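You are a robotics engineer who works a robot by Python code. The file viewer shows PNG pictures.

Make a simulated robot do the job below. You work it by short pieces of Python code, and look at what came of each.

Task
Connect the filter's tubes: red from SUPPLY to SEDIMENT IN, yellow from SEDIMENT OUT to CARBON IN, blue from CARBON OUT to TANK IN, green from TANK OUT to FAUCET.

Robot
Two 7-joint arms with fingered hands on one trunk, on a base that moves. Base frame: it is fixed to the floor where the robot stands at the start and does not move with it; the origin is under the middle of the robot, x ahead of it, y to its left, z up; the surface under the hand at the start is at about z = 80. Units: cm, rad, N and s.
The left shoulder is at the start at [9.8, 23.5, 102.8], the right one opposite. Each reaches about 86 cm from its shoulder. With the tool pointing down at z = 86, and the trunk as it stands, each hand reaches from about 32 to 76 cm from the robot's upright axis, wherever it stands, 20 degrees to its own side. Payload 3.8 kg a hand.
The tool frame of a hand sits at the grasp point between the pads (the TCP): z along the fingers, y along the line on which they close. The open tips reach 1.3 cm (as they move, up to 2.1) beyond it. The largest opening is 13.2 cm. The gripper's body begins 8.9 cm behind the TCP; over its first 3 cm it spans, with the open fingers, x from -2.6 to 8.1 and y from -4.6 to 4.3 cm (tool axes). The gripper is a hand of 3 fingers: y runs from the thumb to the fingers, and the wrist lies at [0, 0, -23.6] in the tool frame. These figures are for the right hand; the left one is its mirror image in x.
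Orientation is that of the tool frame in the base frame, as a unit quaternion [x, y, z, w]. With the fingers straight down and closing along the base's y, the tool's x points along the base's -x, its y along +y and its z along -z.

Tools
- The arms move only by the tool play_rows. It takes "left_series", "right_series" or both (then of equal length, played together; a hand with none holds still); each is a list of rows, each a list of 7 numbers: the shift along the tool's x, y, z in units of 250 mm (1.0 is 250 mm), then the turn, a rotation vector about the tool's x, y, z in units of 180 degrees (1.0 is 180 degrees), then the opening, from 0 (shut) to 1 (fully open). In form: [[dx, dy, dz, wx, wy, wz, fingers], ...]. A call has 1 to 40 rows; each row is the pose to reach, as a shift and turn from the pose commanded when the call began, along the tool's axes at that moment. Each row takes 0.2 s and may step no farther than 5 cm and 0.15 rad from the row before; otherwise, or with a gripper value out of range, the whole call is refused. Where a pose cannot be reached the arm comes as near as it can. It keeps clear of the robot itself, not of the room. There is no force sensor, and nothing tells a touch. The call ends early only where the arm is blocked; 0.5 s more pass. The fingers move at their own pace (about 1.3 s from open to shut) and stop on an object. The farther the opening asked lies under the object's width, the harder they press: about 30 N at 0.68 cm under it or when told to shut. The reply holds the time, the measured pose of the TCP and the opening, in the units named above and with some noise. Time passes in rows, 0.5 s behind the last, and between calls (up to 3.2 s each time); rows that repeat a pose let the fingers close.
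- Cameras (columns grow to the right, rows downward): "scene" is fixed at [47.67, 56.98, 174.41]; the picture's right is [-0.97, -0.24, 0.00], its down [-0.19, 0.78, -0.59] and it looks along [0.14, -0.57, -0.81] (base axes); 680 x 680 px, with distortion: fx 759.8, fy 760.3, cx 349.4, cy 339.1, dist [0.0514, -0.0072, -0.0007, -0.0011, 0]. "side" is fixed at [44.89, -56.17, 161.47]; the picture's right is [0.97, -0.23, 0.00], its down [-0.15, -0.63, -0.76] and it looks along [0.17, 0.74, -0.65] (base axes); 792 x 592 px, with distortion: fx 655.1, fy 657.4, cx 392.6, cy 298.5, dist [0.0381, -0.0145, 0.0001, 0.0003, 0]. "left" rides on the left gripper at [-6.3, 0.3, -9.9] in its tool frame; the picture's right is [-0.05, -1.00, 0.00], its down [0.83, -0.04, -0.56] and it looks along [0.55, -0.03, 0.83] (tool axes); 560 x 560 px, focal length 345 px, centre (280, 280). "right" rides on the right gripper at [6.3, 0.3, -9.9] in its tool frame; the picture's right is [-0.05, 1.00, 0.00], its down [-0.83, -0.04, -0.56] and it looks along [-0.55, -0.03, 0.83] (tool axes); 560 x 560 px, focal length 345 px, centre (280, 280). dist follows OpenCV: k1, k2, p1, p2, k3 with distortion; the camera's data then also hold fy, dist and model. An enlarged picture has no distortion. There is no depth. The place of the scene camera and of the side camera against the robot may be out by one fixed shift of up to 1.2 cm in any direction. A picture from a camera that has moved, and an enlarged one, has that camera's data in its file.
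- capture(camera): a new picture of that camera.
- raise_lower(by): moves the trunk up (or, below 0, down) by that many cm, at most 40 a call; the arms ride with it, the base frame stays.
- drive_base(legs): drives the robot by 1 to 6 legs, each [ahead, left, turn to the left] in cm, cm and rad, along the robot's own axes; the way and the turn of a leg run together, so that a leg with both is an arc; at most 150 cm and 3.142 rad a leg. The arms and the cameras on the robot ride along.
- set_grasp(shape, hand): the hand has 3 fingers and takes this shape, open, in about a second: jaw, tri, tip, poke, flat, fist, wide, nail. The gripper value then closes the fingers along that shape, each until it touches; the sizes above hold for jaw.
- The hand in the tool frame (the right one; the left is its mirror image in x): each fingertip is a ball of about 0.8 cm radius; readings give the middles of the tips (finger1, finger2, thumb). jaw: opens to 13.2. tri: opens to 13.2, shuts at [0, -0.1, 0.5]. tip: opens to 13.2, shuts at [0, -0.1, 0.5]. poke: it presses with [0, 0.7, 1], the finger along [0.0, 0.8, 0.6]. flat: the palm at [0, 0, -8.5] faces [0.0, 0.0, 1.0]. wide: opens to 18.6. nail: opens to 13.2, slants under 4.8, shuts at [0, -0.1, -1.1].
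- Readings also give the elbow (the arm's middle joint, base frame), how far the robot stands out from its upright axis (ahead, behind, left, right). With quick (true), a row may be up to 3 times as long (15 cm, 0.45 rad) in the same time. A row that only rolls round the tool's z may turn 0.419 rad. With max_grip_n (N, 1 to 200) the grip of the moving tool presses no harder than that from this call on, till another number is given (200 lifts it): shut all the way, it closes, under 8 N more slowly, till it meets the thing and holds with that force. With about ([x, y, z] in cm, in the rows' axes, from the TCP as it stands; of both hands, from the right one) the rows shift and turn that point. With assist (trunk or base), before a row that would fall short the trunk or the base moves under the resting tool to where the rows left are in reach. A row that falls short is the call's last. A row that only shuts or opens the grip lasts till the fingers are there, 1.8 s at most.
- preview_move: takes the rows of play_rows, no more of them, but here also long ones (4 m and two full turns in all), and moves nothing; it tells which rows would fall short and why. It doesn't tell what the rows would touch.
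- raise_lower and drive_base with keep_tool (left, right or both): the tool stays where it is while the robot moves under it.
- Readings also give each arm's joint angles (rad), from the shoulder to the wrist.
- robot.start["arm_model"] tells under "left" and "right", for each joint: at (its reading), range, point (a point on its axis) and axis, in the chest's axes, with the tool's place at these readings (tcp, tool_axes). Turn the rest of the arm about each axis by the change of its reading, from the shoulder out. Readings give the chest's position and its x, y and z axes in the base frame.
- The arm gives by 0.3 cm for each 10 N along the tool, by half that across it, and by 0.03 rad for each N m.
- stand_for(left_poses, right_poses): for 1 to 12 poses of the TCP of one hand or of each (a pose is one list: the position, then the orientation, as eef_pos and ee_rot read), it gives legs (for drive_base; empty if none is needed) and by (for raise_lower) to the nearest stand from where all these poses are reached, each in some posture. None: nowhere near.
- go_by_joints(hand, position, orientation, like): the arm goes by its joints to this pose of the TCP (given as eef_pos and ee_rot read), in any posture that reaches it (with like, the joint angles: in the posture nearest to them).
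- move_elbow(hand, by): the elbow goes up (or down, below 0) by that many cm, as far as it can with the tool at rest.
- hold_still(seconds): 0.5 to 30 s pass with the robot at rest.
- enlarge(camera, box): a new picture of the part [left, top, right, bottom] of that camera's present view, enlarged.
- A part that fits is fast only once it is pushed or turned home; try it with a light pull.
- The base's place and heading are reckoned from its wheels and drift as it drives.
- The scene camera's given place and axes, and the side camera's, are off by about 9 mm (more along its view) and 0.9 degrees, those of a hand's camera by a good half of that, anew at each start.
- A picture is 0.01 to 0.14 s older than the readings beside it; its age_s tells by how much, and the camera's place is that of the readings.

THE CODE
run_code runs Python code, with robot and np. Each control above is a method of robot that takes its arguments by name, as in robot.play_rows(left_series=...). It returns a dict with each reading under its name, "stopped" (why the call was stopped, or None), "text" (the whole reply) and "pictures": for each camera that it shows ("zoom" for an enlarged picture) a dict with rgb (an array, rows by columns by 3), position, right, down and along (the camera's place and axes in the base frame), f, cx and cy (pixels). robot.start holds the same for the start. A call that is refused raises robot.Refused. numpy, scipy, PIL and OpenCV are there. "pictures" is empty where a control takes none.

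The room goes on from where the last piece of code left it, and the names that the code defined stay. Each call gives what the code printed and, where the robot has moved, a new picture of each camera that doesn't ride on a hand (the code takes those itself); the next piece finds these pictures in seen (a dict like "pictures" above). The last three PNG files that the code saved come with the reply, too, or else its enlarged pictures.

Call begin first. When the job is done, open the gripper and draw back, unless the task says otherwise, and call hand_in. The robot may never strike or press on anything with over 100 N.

Request:
begin()

```text
The code runs in /workdir/runs/start0.
clock: 0.0
left_eef_pos: [32.98, 17.19, 98.74]
left_ee_rot: [0.0, 1.0, 0.0, 0.0]
left_finger_gap: 13.2
left_shape: jaw
left_fingertips: [[-1.19, 7.37, 0.45], [1.18, 7.35, 0.44], [0.04, -7.47, 0.4]]
left_joint angles: [1.976, 1.201, -0.562, 2.297, -0.962, 2.011, 0.159]
left_elbow: [34.91, 43.32, 108.18]
right_eef_pos: [49.29, -11.97, 98.75]
right_ee_rot: [0.0, 1.0, 0.0, 0.0]
right_finger_gap: 13.19
right_shape: jaw
right_fingertips: [[1.17, 7.44, 0.49], [-1.17, 7.33, 0.49], [-0.04, -7.5, 0.53]]
right_joint angles: [2.11, 0.983, -0.887, 1.703, 1.796, -2.011, -0.293]
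right_elbow: [38.75, -36.65, 109.2]
trunk travel left (down, up): [-32.5, 15.7]
robot x, y, heading: [-0.26, -0.26, 0.001]
stands out: [53.8, 28.3, 51.1, 43.9]
chest position: [5.08, -0.05, 102.46]
chest axes: [[0.8578, 0.0, -0.514], [0.0, 1.0, 0.0], [0.514, 0.0, 0.8578]]
at 0 s; pictures: scene, side
```

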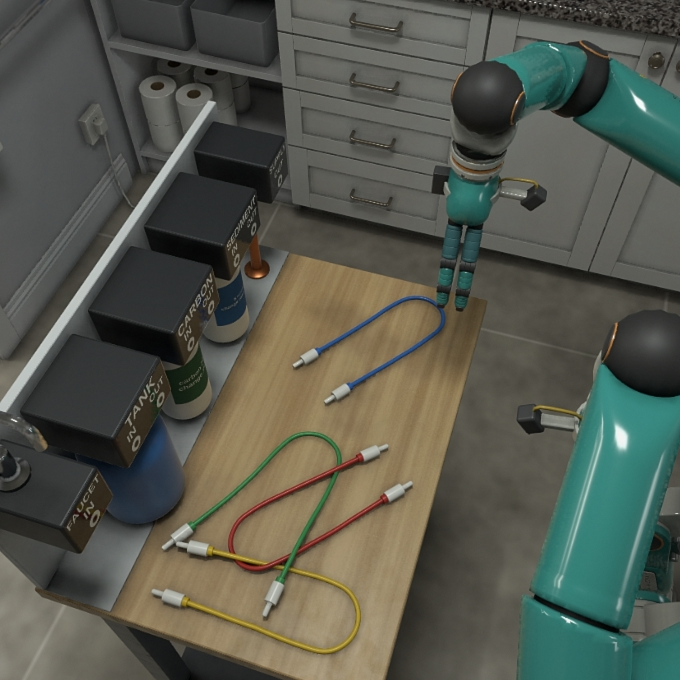

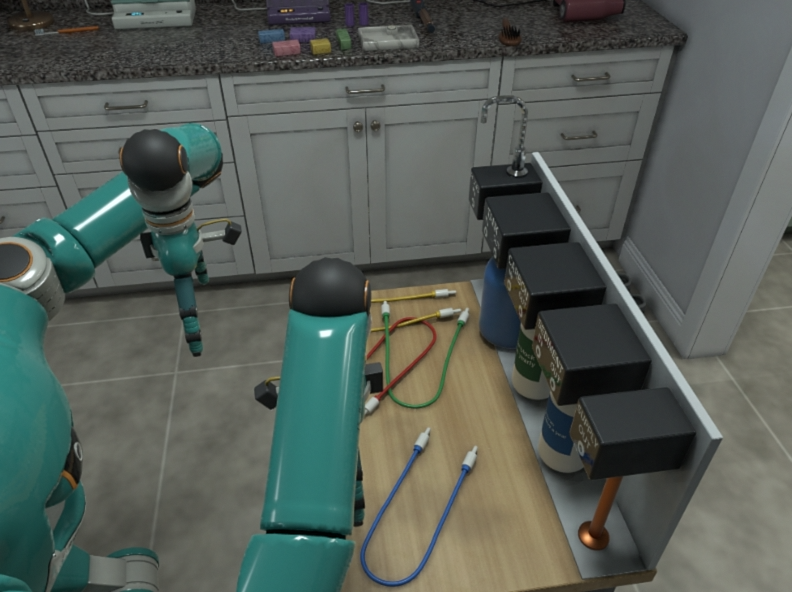

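```python
import pprint
print(robot.start.keys())
print({k:v for k,v in robot.start.items() if k not in ('pictures','text')})
for c,p in robot.start['pictures'].items():
    print(c,{k:v for k,v in p.items() if k!='rgb'})
r=robot.enlarge(camera='scene',box=[0,100,340,600])
r=robot.enlarge(camera='scene',box=[130,400,430,680])
r=robot.enlarge(camera='side',box=[440,140,740,560])
```

```text
dict_keys(['stopped', 'text', 'clock', 'left_eef_pos', 'left_ee_rot', 'left_finger_gap', 'left_shape', 'left_fingertips', 'left_joint angles', 'left_elbow', 'right_eef_pos', 'right_ee_rot', 'right_finger_gap', 'right_shape', 'right_fingertips', 'right_joint angles', 'right_elbow', 'trunk travel left (down, up)', 'robot x, y, heading', 'stands out', 'chest position', 'chest axes', 'pictures', 'arm_model'])
{'stopped': None, 'clock': 0.0, 'left_eef_pos': [32.98, 17.19, 98.74], 'left_ee_rot': [0.0, 1.0, 0.0, 0.0], 'left_finger_gap': 13.2, 'left_shape': 'jaw', 'left_fingertips': [[-1.19, 7.37, 0.45], [1.18, 7.35, 0.44], [0.04, -7.47, 0.4]], 'left_joint angles': [1.976, 1.201, -0.562, 2.297, -0.962, 2.011, 0.159], 'left_elbow': [34.91, 43.32, 108.18], 'right_eef_pos': [49.29, -11.97, 98.75], 'right_ee_rot': [0.0, 1.0, 0.0, 0.0], 'right_finger_gap': 13.19, 'right_shape': 'jaw', 'right_fingertips': [[1.17, 7.44, 0.49], [-1.17, 7.33, 0.49], [-0.04, -7.5, 0.53]], 'right_joint angles': [2.11, 0.983, -0.887, 1.703, 1.796, -2.011, -0.293], 'right_elbow': [38.75, -36.65, 109.2], 'trunk travel left (down, up)': [-32.5, 15.7], 'robot x, y, heading': [-0.26, -0.26, 0.001], 'stands out': [53.8, 28.3, 51.1, 43.9], 'chest position': [5.08, -0.05, 102.46], 'chest axes': [[0.8578, 0.0, -0.514], [0.0, 1.0, 0.0], [0.514, 0.0, 0.8578]], 'arm_model': {'left': {'at': [1.97554, 1.20061, -0.56147, 2.29703, -0.96203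, 2.00992, 0.15848], 'range': [[-1.15192, 2.96706], [-0.40143, 2.56563], [-2.56563, 2.56563], [0.03491, 2.51327], [-2.86234, 2.86234], [-2.00713, 2.00713], [-3.00197, 3.00197]], 'point': [[2.0, 17.39, 0.0], [3.88, 23.45, 2.72], [9.4, 29.99, 7.22], [22.43, 43.5, 20.09], [20.54, 35.32, 25.47], [13.63, 17.23, 31.36], [16.46, 17.23, 26.65]], 'axis': [[0.0, -0.9553, -0.2955], [-0.3937, -0.2717, 0.8782], [-0.571, -0.6764, -0.4653], [0.8194, -0.4349, -0.3734], [0.3417, 0.8936, -0.2911], [0.8462, -0.1577, 0.509], [-0.5154, 0.0005, 0.8569]], 'slides': [False, False, False, False, False, False, False], 'tcp': [25.81, 17.22, 11.1], 'tool_axes': [[-0.8569, -0.0002, -0.5154], [0.0001, 1.0, -0.0005], [0.5154, -0.0005, -0.8569]]}, 'right': {'at': [2.11098, 0.98192, -0.88733, 1.70327, 1.79664, -2.0101, -0.29252], 'range': [[-1.15192, 2.96706], [-0.40143, 2.56563], [-2.56563, 2.56563], [0.03491, 2.51327], [-2.86234, 2.86234], [-2.00713, 2.00713], [-3.00197, 3.00197]], 'point': [[2.0, -17.39, 0.0], [3.75, -23.38, 2.95], [10.19, -28.06, 8.44], [25.5, -36.59, 22.97], [27.54, -29.45, 29.61], [27.65, -11.92, 39.72], [30.48, -11.91, 35.01]], 'axis': [[0.0, -0.9553, 0.2955], [0.5142, -0.2535, -0.8194], [0.6659, -0.4841, 0.5677], [-0.7401, -0.3324, 0.5847], [0.0056, 0.8663, 0.4996], [0.8211, -0.2891, 0.4921], [0.5142, 0.0004, -0.8577]], 'slides': [False, False, False, False, False, False, False], 'tcp': [39.81, -11.91, 19.45], 'tool_axes': [[-0.8577, 0.0009, -0.5142], [0.0006, 1.0, 0.0007], [0.5142, 0.0004, -0.8577]]}}}
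scene {'position': array([ 47.67,  56.98, 174.41]), 'right': array([-0.9719, -0.2355,  0.    ]), 'down': array([-0.1901,  0.7846, -0.5902]), 'along': array([ 0.139 , -0.5736, -0.8073]), 'f': 759.8, 'cx': 349.4, 'cy': 339.1, 'fy': 760.3, 'dist': array([ 0.0514, -0.0072, -0.0007, -0.0011,  0.    ]), 'model': 'radial', 'age_s': 0.123}
right {'position': array([ 42.94, -11.64, 108.62]), 'right': array([5.230e-02, 9.986e-01, 1.000e-04]), 'down': array([ 0.8298, -0.0435,  0.5564]), 'along': array([ 0.5556, -0.0291, -0.831 ]), 'f': 344.7, 'cx': 280.0, 'cy': 280.0, 'age_s': 0.095}
left {'position': array([ 39.09,  17.37, 108.69]), 'right': array([ 5.190e-02, -9.986e-01, -9.000e-04]), 'down': array([-0.8319, -0.0437,  0.5533]), 'along': array([-0.5526, -0.028 , -0.833 ]), 'f': 344.7, 'cx': 280.0, 'cy': 280.0, 'age_s': 0.122}
side {'position': array([ 44.89, -56.17, 161.47]), 'right': array([ 0.9736, -0.2282,  0.    ]), 'down': array([-0.1484, -0.633 , -0.7598]), 'along': array([ 0.1734,  0.7397, -0.6502]), 'f': 655.1, 'cx': 392.6, 'cy': 298.5, 'fy': 657.4, 'dist': array([ 0.0381, -0.0145,  0.0001,  0.0003,  0.    ]), 'model': 'radial', 'age_s': 0.098}
at 0 s; pictures: 002_zoom.png, 003_zoom.png, 004_zoom.png
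```

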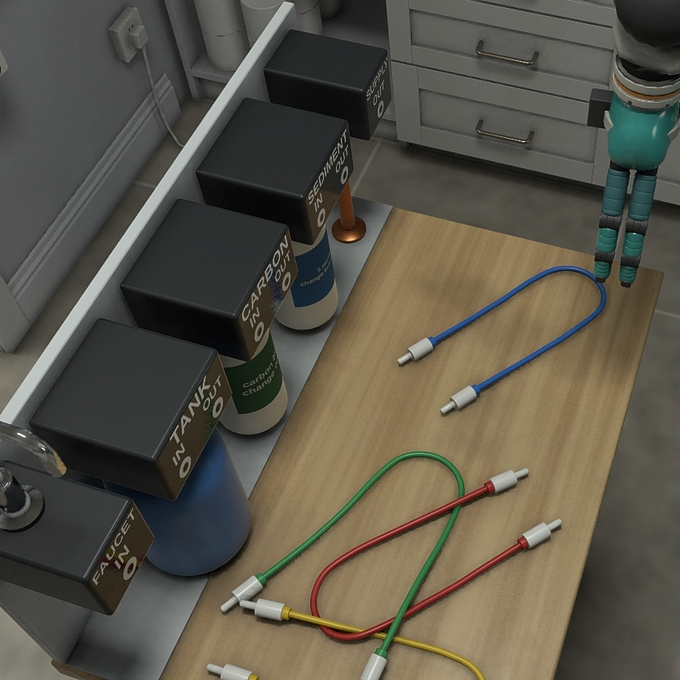

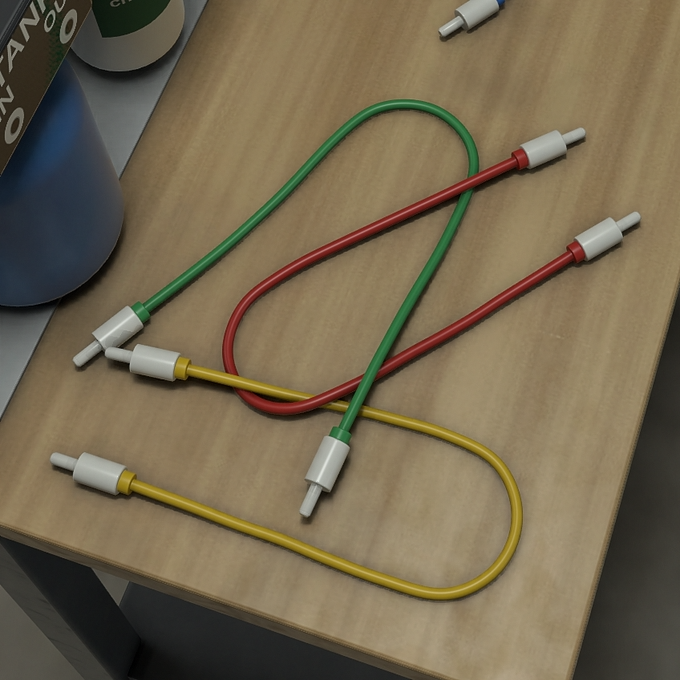

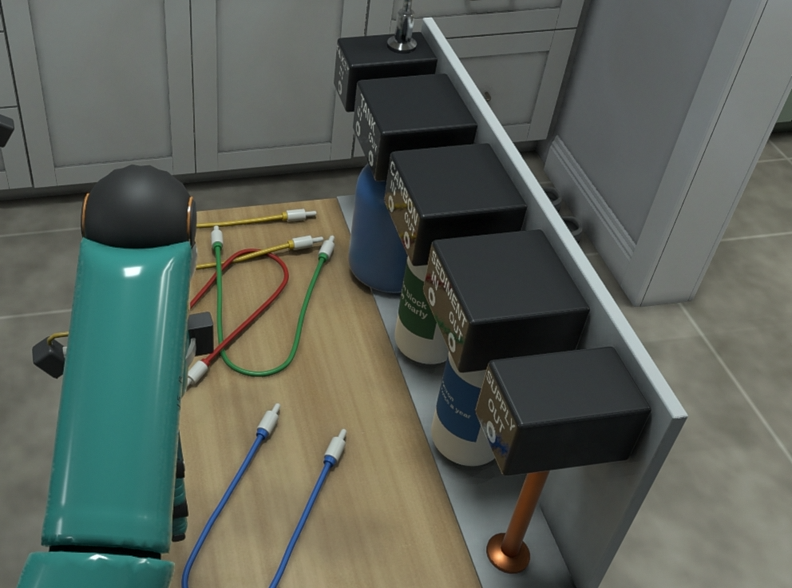

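```python
import cv2
from scipy.spatial.transform import Rotation as Rot, Slerp
from PIL import Image, ImageDraw
np.set_printoptions(precision=2,suppress=True,linewidth=160)
def K(p): return np.array([[p['f'],0,p['cx']],[0,p.get('fy',p['f']),p['cy']],[0,0,1.]])
def Rc(p): return np.array([p['right'],p['down'],p['along']])
def ray(p,uv):
    d=p.get('dist',None)
    n=cv2.undistortPoints(np.array([[uv]],float),K(p),np.zeros(5) if d is None else np.array(d,float))[0,0]
    v=Rc(p).T@np.array([n[0],n[1],1.]); return np.array(p['position'],float),v/np.linalg.norm(v)
def proj(p,X):
    X=np.atleast_2d(np.array(X,float)); c=(X-p['position'])@Rc(p).T
    d=p.get('dist',None)
    uv,_=cv2.projectPoints(c,np.zeros(3),np.zeros(3),K(p),np.zeros(5) if d is None else np.array(d,float))
    return uv[:,0].squeeze()
def onz(p,uv,z):
    o,v=ray(p,uv); return o+v*(z-o[2])/v[2]
def onplane(p,uv,P,n):
    o,v=ray(p,uv); return o+v*np.dot(np.array(P)-o,n)/np.dot(v,n)
def tri(obs):
    A=np.zeros((3,3));b=np.zeros(3);rs=[ray(p,uv) for p,uv in obs]
    for o,v in rs:
        M=np.eye(3)-np.outer(v,v);A+=M;b+=M@o
    X=np.linalg.solve(A,b)
    return X,np.array([np.linalg.norm(np.cross(X-o,v)) for o,v in rs])
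S0=robot.start['pictures']
sc,sd=S0['scene'],S0['side']
pts={'blue tip A':((294,365),(476,447)),'blue tip B':((326,402),(429,429)),'green tip A':((165,548),(467,309)),'green tip B':((265,615),(385,299)),
'yel tip A':((178,544),(460,311)),'yel tip B':((153,591),(456,292)),
'supply':((280,180),(584,448)),'sed in':((236,263),(539,351)),'sed out':((253,228),(554,383)),'tank in':((136,441),(488,231)),'tank out':((160,399),(497,252)),'faucet':((95,518),(475,201)),
'table corner':((288,253),(584,576))}
for k,(a,b) in pts.items(): print(k,*tri([(sc,a),(sd,b)]))
for uv in [(486,300),(388,678),(37,592),(110,612)]: print(uv,onz(sc,uv,80))
for c in ['left','right']: Image.fromarray(S0[c]['rgb']).save(c+'.png')
```

```text
blue tip A [70.18 -1.71 82.73] [0.02 0.02]
blue tip B [64.26  3.13 82.52] [0.15 0.15]
green tip A [78.45 28.1  82.11] [0.16 0.16]
green tip B [64.   33.21 83.01] [0.41 0.41]
yel tip A [76.9  27.4  82.56] [0.12 0.12]
yel tip B [77.95 33.35 81.94] [0.22 0.22]
supply [ 75.48 -18.11 102.52] [0.24 0.24]
sed in [ 76.79  -2.67 101.96] [0.17 0.17]
sed out [ 76.26  -8.54 102.47] [0.28 0.28]
tank in [ 79.18  24.01 101.98] [0.03 0.03]
tank out [ 78.69  18.48 101.94] [0.01 0.01]
faucet [ 79.9   32.96 101.85] [0.19 0.19]
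table corner [ 77.14 -22.8   82.5 ] [0.17 0.17]
(486, 300) [ 44.54 -22.75  80.  ]
(388, 678) [48.19 35.87 80.  ]
(37, 592) [92.04 36.17 80.  ]
(110, 612) [82.4 36.4 80. ]
at 0 s; pictures: left.png, right.png
```

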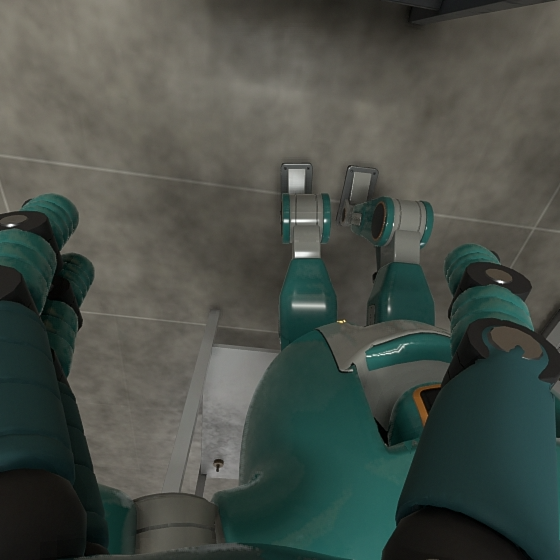

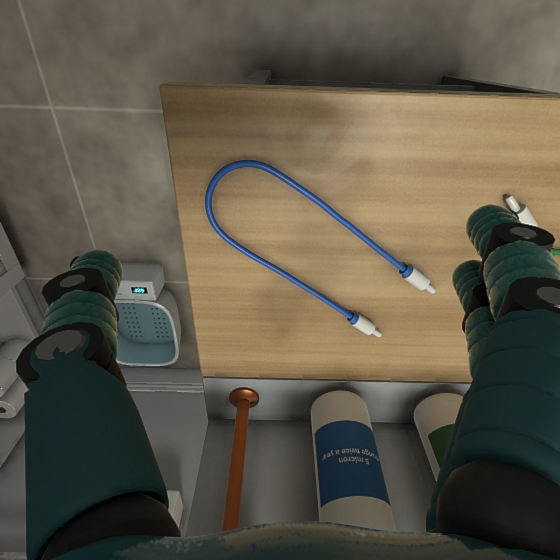

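```python
state={'last':robot.start}
def pose(h,r=None):
    r=r or state['last']; return np.array(r[h+'_eef_pos'],float),Rot.from_quat(r[h+'_ee_rot'])
cmd={h:pose(h) for h in ('left','right')}
grip={'left':1.0,'right':1.0}
def upd(r):
    if 'left_eef_pos' in r: state['last']=r
    return r
r=robot.enlarge(camera='right',box=[330,240,450,360]); z1=r['pictures']['zoom']; print({k:v for k,v in z1.items() if k!='rgb'}, z1['rgb'].shape); print(r.keys())
r=robot.enlarge(camera='scene',box=[400,140,570,320])
r=robot.enlarge(camera='side',box=[110,190,290,370])
```

```text
{'position': array([ 42.94, -11.64, 108.62]), 'right': array([0.05, 1.  , 0.  ]), 'down': array([ 0.83, -0.04,  0.56]), 'along': array([ 0.56, -0.03, -0.83]), 'f': 1608.6, 'cx': -233.3, 'cy': 186.7, 'age_s': 0.095} (560, 560, 3)
dict_keys(['stopped', 'text', '4.67 times; it has an f, cx and cy of its own', 'pictures'])
at 0 s; pictures: 005_zoom.png, 006_zoom.png, 007_zoom.png
```

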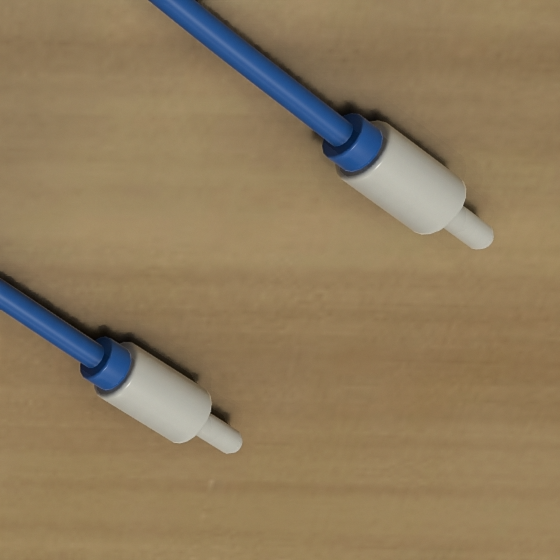

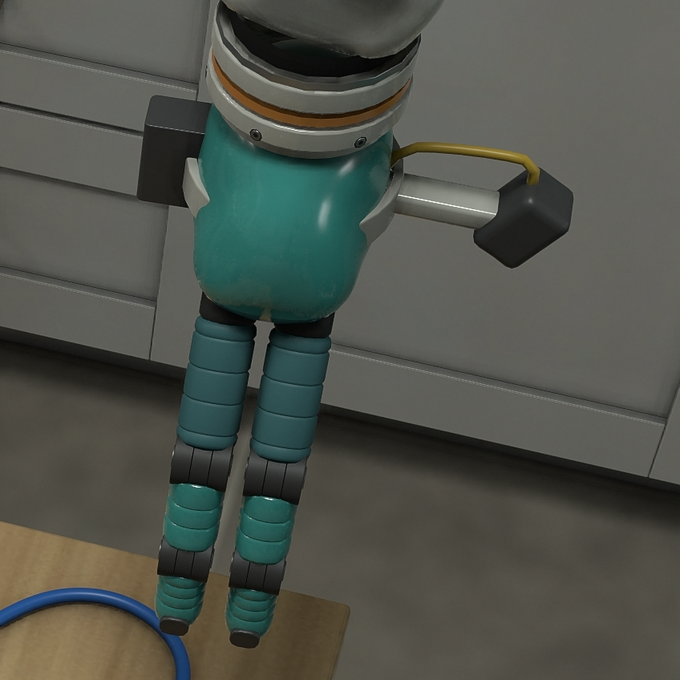

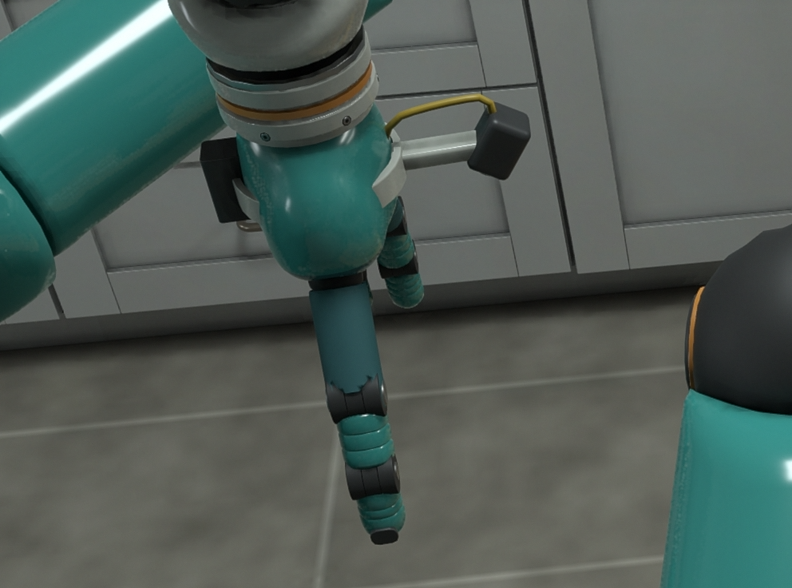

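```python
def rows_for(h,way,step=3.0,astep=0.12):
    """way: list of (pos,Rot,grip[,nmin]); rows relative to cmd[h]"""
    p0,R0=cmd[h]; rows=[]; poses=[]; p,R,g=p0,R0,grip[h]
    for w in way:
        p1=p if w[0] is None else np.array(w[0],float); R1=R if w[1] is None else w[1]; g1=g if w[2] is None else w[2]
        rv=(R.inv()*R1).as_rotvec()
        n=max(1,int(np.ceil(np.linalg.norm(p1-p)/step-1e-6)),int(np.ceil(np.linalg.norm(rv)/astep-1e-6)),w[3] if len(w)>3 else 1)
        for i in range(1,n+1):
            t=i/n; poses.append((p+(p1-p)*t,R*Rot.from_rotvec(rv*t),g1))
        p,R,g=p1,R1,g1
    return poses
def enc(h,poses):
    p0,R0=cmd[h]
    return [list(map(float,list(R0.inv().apply(p-p0)/25)+list((R0.inv()*R).as_rotvec()/np.pi)+[g])) for p,R,g in poses]
def go(h,way,step=3.0,astep=0.12,verbose=True,**kw):
    poses=rows_for(h,way,step,astep)
    while poses:
        ch=poses[:40]
        k=len(ch)
        while k>1 and max((cmd[h][1].inv()*R).magnitude() for _,R,_ in ch[:k])>2.9: k-=1
        ch=poses[:k]; poses=poses[k:]
        r=upd(robot.play_rows(**{h+'_series':enc(h,ch)},**kw))
        cmd[h]=(ch[-1][0],ch[-1][1]); grip[h]=ch[-1][2]
        p,R=pose(h); e=p-cmd[h][0]; ea=(cmd[h][1].inv()*R).magnitude()
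        if r['stopped'] or np.linalg.norm(e)>1.0 or ea>0.06:
            print('!!',r['stopped'],'err',e,round(ea,3)); print(r['text'][:600]); cmd[h]=(p,R); return r
    if verbose: print(h,'at',p,'err',e,round(ea,3),'gap',r[h+'_finger_gap'],'t',r['clock'])
    return r
def prev(h,way,step=10,astep=0.4):
    r=robot.preview_move(**{h+'_series':enc(h,rows_for(h,way,step,astep))}); print(r['text']); return r
def sync():
    for h in ('left','right'): cmd[h]=pose(h)
def cap(c):
    r=robot.capture(camera=c); return r['pictures'][c]
def zoom(c,box):
    return robot.enlarge(camera=c,box=[int(round(b)) for b in box])['pictures']['zoom']
def save(p,name):
    Image.fromarray(p['rgb'] if isinstance(p,dict) else p).save(name+'.png')
def mosaic(ps,name,cols=None):
    ims=[p['rgb'] if isinstance(p,dict) else p for p in ps]; cols=cols or len(ims)
    H=max(i.shape[0] for i in ims);W=max(i.shape[1] for i in ims);rows=(len(ims)+cols-1)//cols
    M=np.zeros((H*rows,W*cols,3),np.uint8)
    for k,i in enumerate(ims): M[k//cols*H:k//cols*H+i.shape[0],k%cols*W:k%cols*W+i.shape[1]]=i
    save(M,name)
ims=[];ims2=[]
for sh in ['jaw','tri','tip','nail']:
    r=upd(robot.set_grasp(shape=sh,hand='right')); grip['right']=1.0
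    r=go('right',[(None,None,0.115)])
    print(sh,r['right_fingertips'],list(r['pictures'].keys()))
    ims.append(cap('right')); ims2.append(zoom('scene',[400,190,540,330]))
print(r['text'])
mosaic(ims,'a',2); mosaic(ims2,'b',2)
```

```text
right at [ 49.29 -11.97  98.75] err [0. 0. 0.] 0.0 gap 1.37 t 3.8
jaw [[1.21, 1.37, 0.54], [-1.16, 1.36, 0.49], [-0.06, -1.57, 0.42]] []
right at [ 49.29 -11.97  98.75] err [0. 0. 0.] 0.0 gap 1.5 t 7.6
tri [[1.22, 1.42, 0.47], [-1.24, 1.5, 0.53], [-0.02, -1.59, 0.4]] []
right at [ 49.29 -11.97  98.75] err [0. 0. 0.] 0.0 gap 1.38 t 11.4
tip [[1.16, 1.44, 0.48], [-1.19, 1.36, 0.36], [-0.03, -1.68, 0.33]] []
right at [ 49.29 -11.97  98.75] err [0. 0. 0.] 0.0 gap 1.61 t 15.2
nail [[1.2, 1.5, -1.1], [-1.27, 1.45, -1.09], [0.02, -1.68, -1.21]] []
clock: 15.2
left_eef_pos: [32.98, 17.19, 98.74]
left_ee_rot: [0.0, 1.0, 0.0, 0.0]
left_finger_gap: 13.2
left_shape: jaw
left_fingertips: [[-1.19, 7.37, 0.45], [1.18, 7.35, 0.44], [0.04, -7.47, 0.4]]
left_joint angles: [1.976, 1.201, -0.562, 2.297, -0.962, 2.011, 0.159]
left_elbow: [34.91, 43.32, 108.18]
right_eef_pos: [49.29, -11.97, 98.75]
right_ee_rot: [0.0, 1.0, 0.0, 0.0]
right_finger_gap: 1.61
right_shape: nail
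right_fingertips: [[1.2, 1.5, -1.1], [-1.27, 1.45, -1.09], [0.02, -1.68, -1.21]]
right_joint angles: [2.11, 0.983, -0.887, 1.703, 1.796, -2.011, -0.293]
right_elbow: [38.75, -36.65, 109.2]
right joints allow a turn about the tool's z of: [3.316, -2.618]
trunk travel left (down, up): [-32.5, 15.7]
robot x, y, heading: [-0.26, -0.26, 0.001]
stands out: [53.8, 28.3, 51.1, 43.9]
chest position: [5.08, -0.05, 102.46]
chest axes: [[0.8578, 0.0, -0.5141], [0.0, 1.0, 0.0], [0.5141, 0.0, 0.8578]]
at 15 s; pictures: scene, side, a.png, b.png
```

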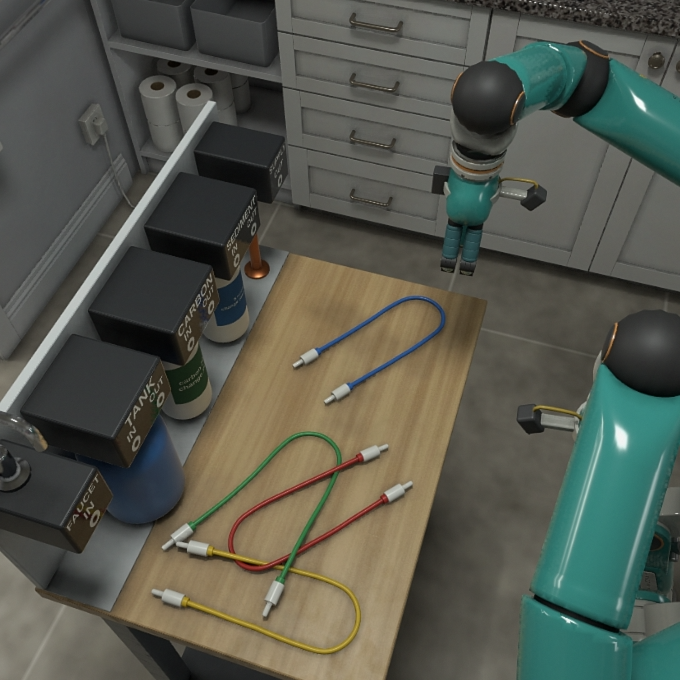

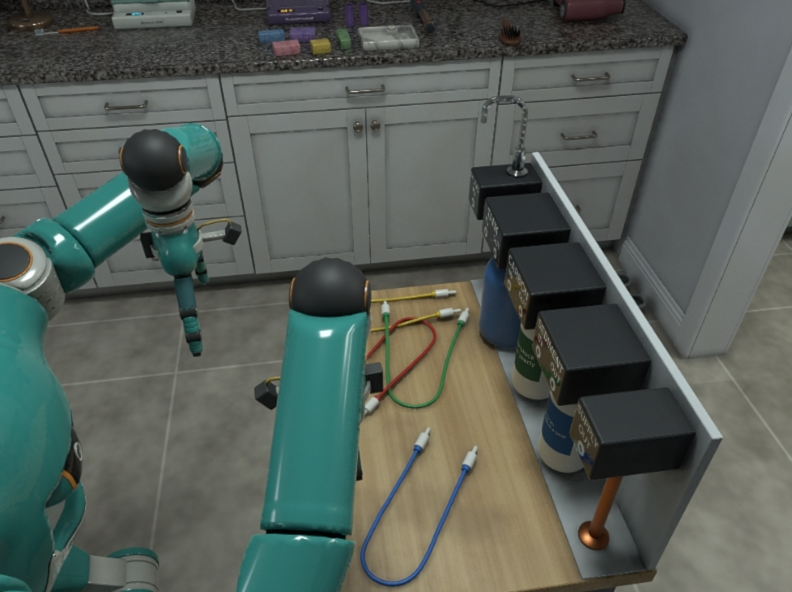

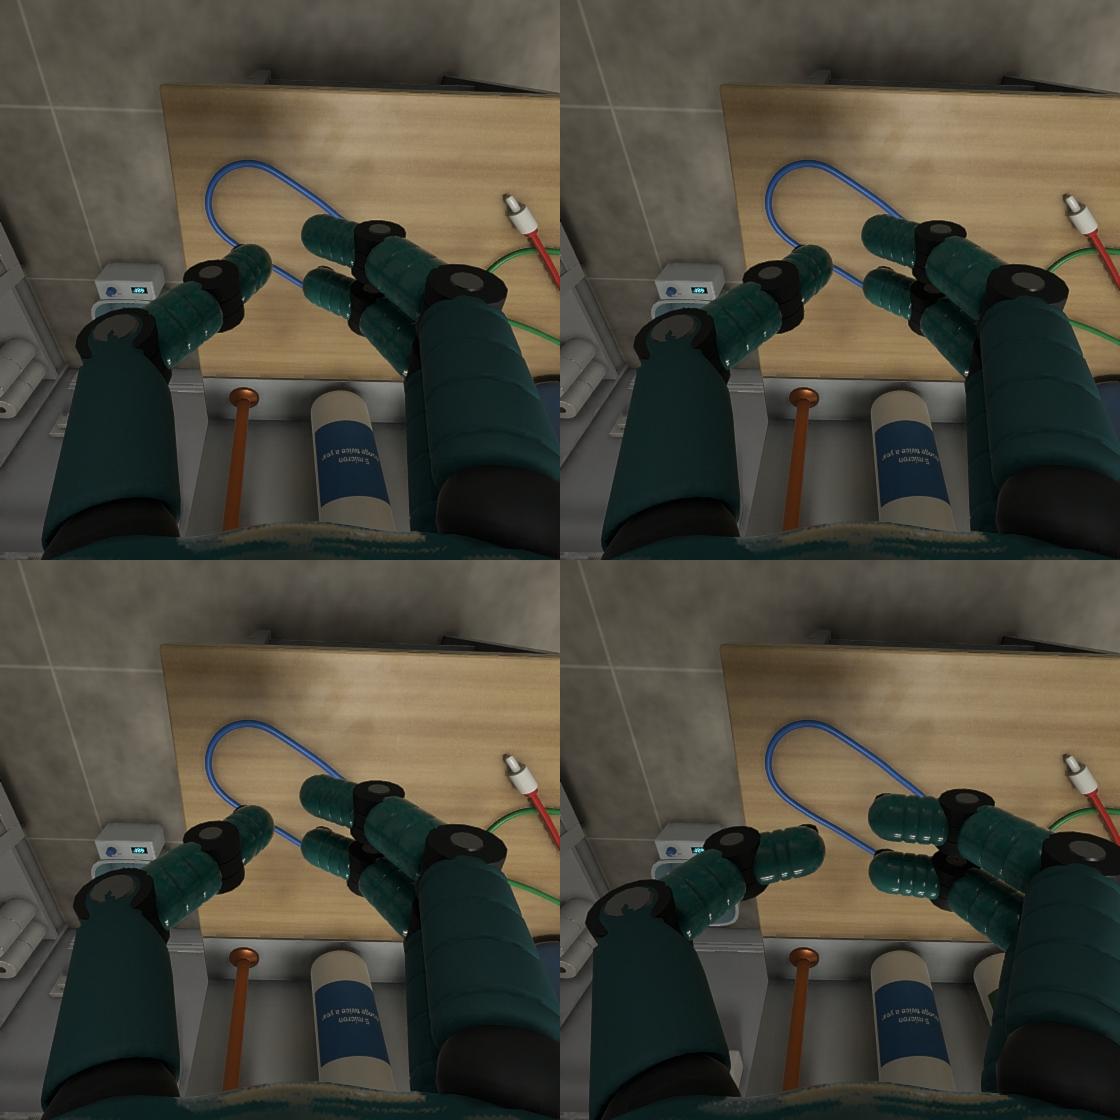

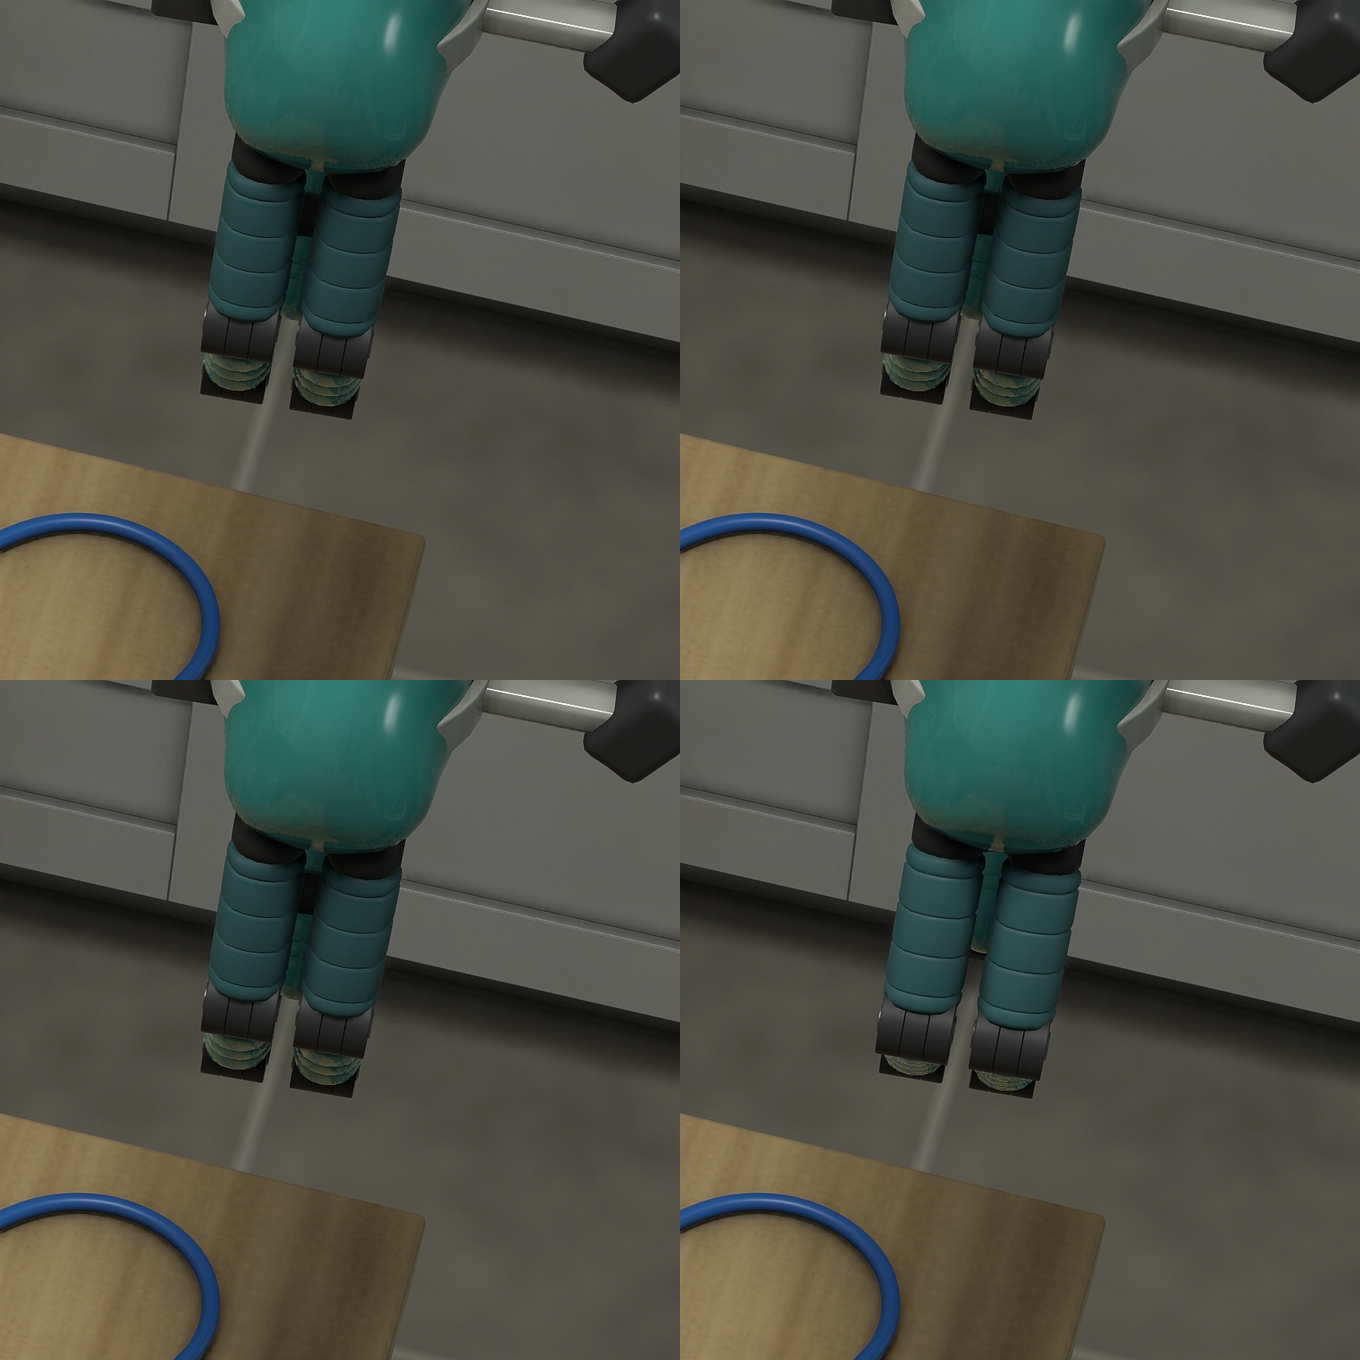

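```python
r=upd(robot.set_grasp(shape='jaw',hand='right')); grip['right']=1.0
RD=Rot.from_quat([0,1,0,0])
def ori(yaw=0,pitch=0,roll=0,h='right'):
    """yaw: heading (deg) of the hand's front (side away from camera); pitch: fingers tilt toward the front"""
    R=Rot.from_euler('z',yaw,degrees=True)*Rot.from_euler('x',roll,degrees=True)*Rot.from_euler('y',-pitch,degrees=True)*RD
    return R if h=='right' else R*Rot.from_euler('z',180,degrees=True)
prev('right',[((64,-10,102),ori(0,55),1.0)])
r=go('right',[((64,-10,102),ori(0,55),1.0)])
views=[]
def snap(h,tag=''):
    p=cap(h); p=dict(p); p['tcp']=pose(h); p['cmd']=cmd[h]; p['h']=h; p['tag']=tag; views.append(p); return p
def up(p): return np.ascontiguousarray(p['rgb'][::-1,::-1])
p=snap('right'); save(up(p),'a')
z=zoom('right',[100,160,340,400]); save(up(z),'b')
```

```text
every row is in reach
right fingertips at the last pose, as now bent (base frame): [[63.7, -2.7, 100.7], [65.1, -2.7, 102.7], [64.3, -17.4, 101.7]]
right at [ 63.91  -9.95 102.02] err [-0.09  0.05  0.02] 0.003 gap 13.16 t 18.4
at 18 s; pictures: scene, side, a.png, b.png
```

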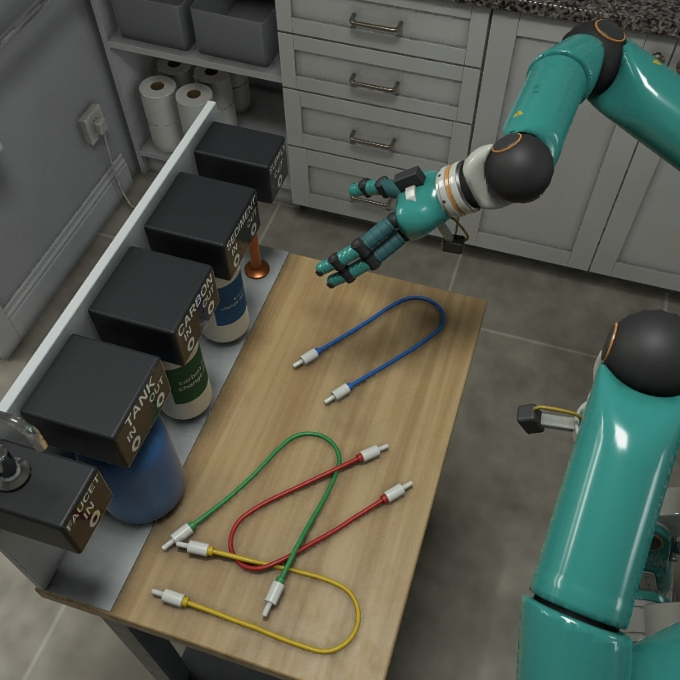

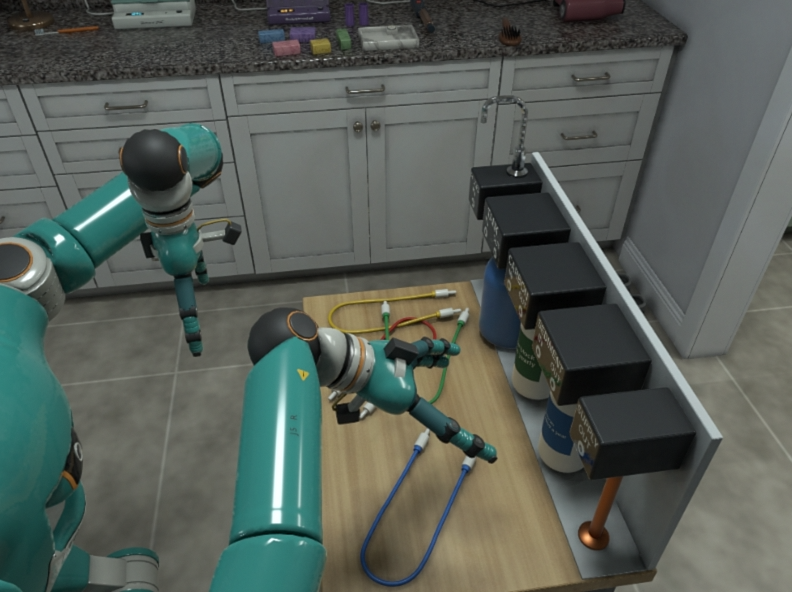

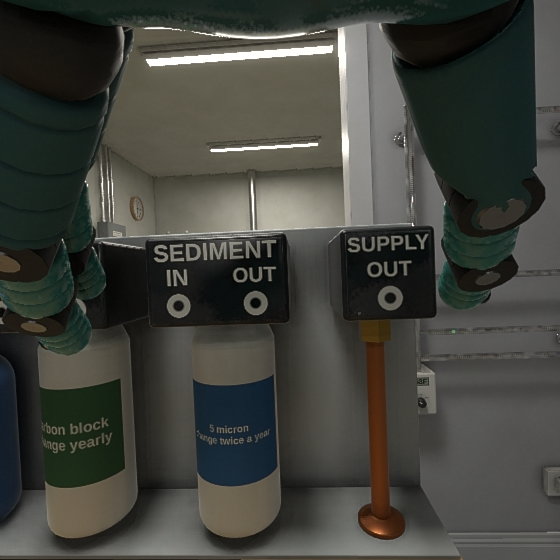

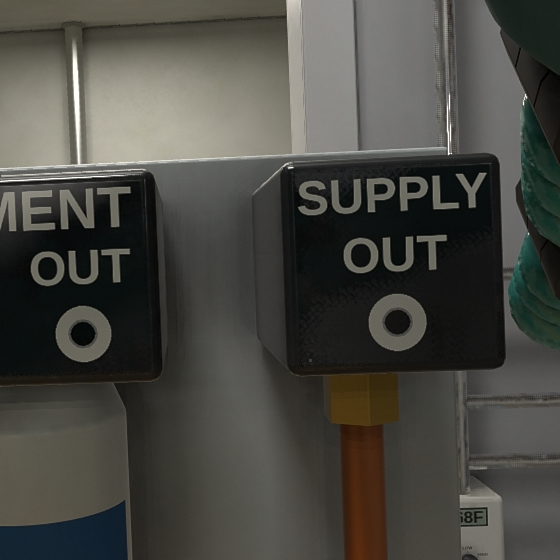

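```python
PORT={'SUP':np.array([75.5,-18.1,102.2]),'SED_IN':np.array([76.8,-2.7,102.]),'SED_OUT':np.array([76.3,-8.5,102.2]),'CAR_IN':np.array([78,10.7,102.]),'CAR_OUT':np.array([77.5,5,102.]),'TANK_IN':np.array([79.2,24,102.]),'TANK_OUT':np.array([78.7,18.5,102.]),'FAU':np.array([79.9,33,102.])}
def find_ring(z,c0=None):
    g=cv2.cvtColor(z['rgb'],cv2.COLOR_RGB2GRAY); g=cv2.GaussianBlur(g,(0,0),1.2)
    c0=np.array([g.shape[1]/2,g.shape[0]/2]) if c0 is None else c0
    best=None
    t0,_=cv2.threshold(g,0,255,cv2.THRESH_BINARY+cv2.THRESH_OTSU)
    for t in (t0,t0*0.8,t0*1.2):
        m=(g>t).astype(np.uint8)
        cs,hi=cv2.findContours(m,cv2.RETR_CCOMP,cv2.CHAIN_APPROX_NONE)
        for i,c in enumerate(cs):
            if hi[0][i][3]!=-1 or hi[0][i][2]==-1 or len(c)<60: continue
            e=cv2.fitEllipse(c); A=np.pi*e[1][0]*e[1][1]/4
            ch=[cs[j] for j in range(len(cs)) if hi[0][j][3]==i]; ch=max(ch,key=cv2.contourArea)
            ratio=cv2.contourArea(ch)/max(A,1)
            if not 0.1<ratio<0.34: continue
            a=np.radians(e[2]); q=(c[:,0]-e[0])@np.array([[np.cos(a),-np.sin(a)],[np.sin(a),np.cos(a)]])
            res=np.std(np.hypot(q[:,0]/(e[1][0]/2),q[:,1]/(e[1][1]/2)))
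            if res>0.022: continue
            d=np.linalg.norm(np.array(e[0])-c0)
            if best is None or d<best[0]-5: best=(d,np.array(e[0]),e,c[:,0].astype(float),ch[:,0].astype(float))
        if best is not None: break
    return best
def z2p(z,p,uv):
    uv=np.array(uv,float); return (uv-[z['cx'],z['cy']])*p['f']/z['f']+[p['cx'],p['cy']]
def zoom_at(h,uv,half=47):
    u=int(np.clip(uv[0],half,560-half));v=int(np.clip(uv[1],half,560-half))
    return zoom(h,[u-half,v-half,u+half,v+half])
def ring_obs(h,names=None,show=None):
    p=snap(h); p['rings']={}; zs=[]
    for k in (names or PORT):
        X=PORT[k]
        if np.dot(X-p['position'],p['along'])<3: continue
        uv=proj(p,X)
        if not(15<uv[0]<545 and 15<uv[1]<545): continue
        z=zoom_at(h,uv); b=find_ring(z,proj(z,X)); zs.append(z)
        if b is not None and b[0]<200: p['rings'][k]=dict(uv=z2p(z,p,b[1]),outer=z2p(z,p,b[3]),inner=z2p(z,p,b[4]))
    p['zs']=zs
    print({k:v['uv'] for k,v in p['rings'].items()})
    return p
p=ring_obs('right')
for P,o in [((66,-13,104),(0,30,0)),((65,-12,100),(0,70,0)),((66,-8,102),(-25,50,0)),((66,-12,102),(25,50,0)),((64,-8,103),(0,50,25)),((64,-8,103),(0,50,-25)),((64,3,103),(10,45,0)),((62,10,103),(25,50,0))]:
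    r=go('right',[(P,ori(*o),1.0)]); 
    if r['stopped']: break
    p=ring_obs('right')
mosaic([up(v) for v in views[1:]],'a',3)
```

```text
{'SUP': array([169.54, 261.79]), 'SED_IN': array([381.11, 253.9 ]), 'SED_OUT': array([304.12, 256.76])}
right at [ 65.92 -13.05 104.03] err [-0.08 -0.05  0.03] 0.002 gap 13.16 t 19.8
{'SUP': array([208.26, 290.36]), 'SED_IN': array([432.93, 288.45]), 'SED_OUT': array([351.04, 289.13])}
right at [ 64.99 -11.95  99.87] err [-0.01  0.05 -0.13] 0.003 gap 13.16 t 21.4
{'SUP': array([193.19, 250.56]), 'SED_IN': array([415.74, 237.57])}
right at [ 65.93  -7.93 102.  ] err [-0.07  0.07  0.  ] 0.003 gap 13.16 t 23.2
{'SUP': array([215.69, 275.2 ]), 'SED_OUT': array([341.74, 263.05])}
right at [ 65.94 -11.84 102.1 ] err [-0.06  0.16  0.1 ] 0.006 gap 13.16 t 25.3
{'SED_IN': array([335.9 , 270.77]), 'SED_OUT': array([268.77, 268.24]), 'CAR_OUT': array([409.42, 273.52])}
right at [ 63.94  -8.   103.05] err [-0.06  0.    0.05] 0.005 gap 13.16 t 27.7
{'SUP': array([142.79, 327.06]), 'SED_IN': array([332.16, 232.44]), 'SED_OUT': array([264.37, 266.31]), 'CAR_IN': array([483.47, 156.83]), 'CAR_OUT': array([421.89, 187.59])}
right at [ 64.11  -8.06 103.06] err [ 0.11 -0.06  0.06] 0.003 gap 13.16 t 29.8
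{'SUP': array([171.97, 203.15]), 'SED_IN': array([364.93, 284.46]), 'SED_OUT': array([293.42, 254.31])}
right at [ 63.98   3.23 102.96] err [-0.02  0.23 -0.04] 0.003 gap 13.16 t 31.1
{'SED_IN': array([170.37, 275.24]), 'CAR_IN': array([347.51, 277.32]), 'CAR_OUT': array([278.1 , 276.51]), 'TANK_OUT': array([434.41, 278.35])}
right at [ 61.99  10.09 103.06] err [-0.01  0.09  0.06] 0.005 gap 13.16 t 32.1
{'CAR_IN': array([208.88, 266.07]), 'TANK_IN': array([344.95, 270.42]), 'TANK_OUT': array([294.61, 268.81]), 'FAU': array([408.63, 272.39])}
at 32 s; pictures: scene, side, a.png
```

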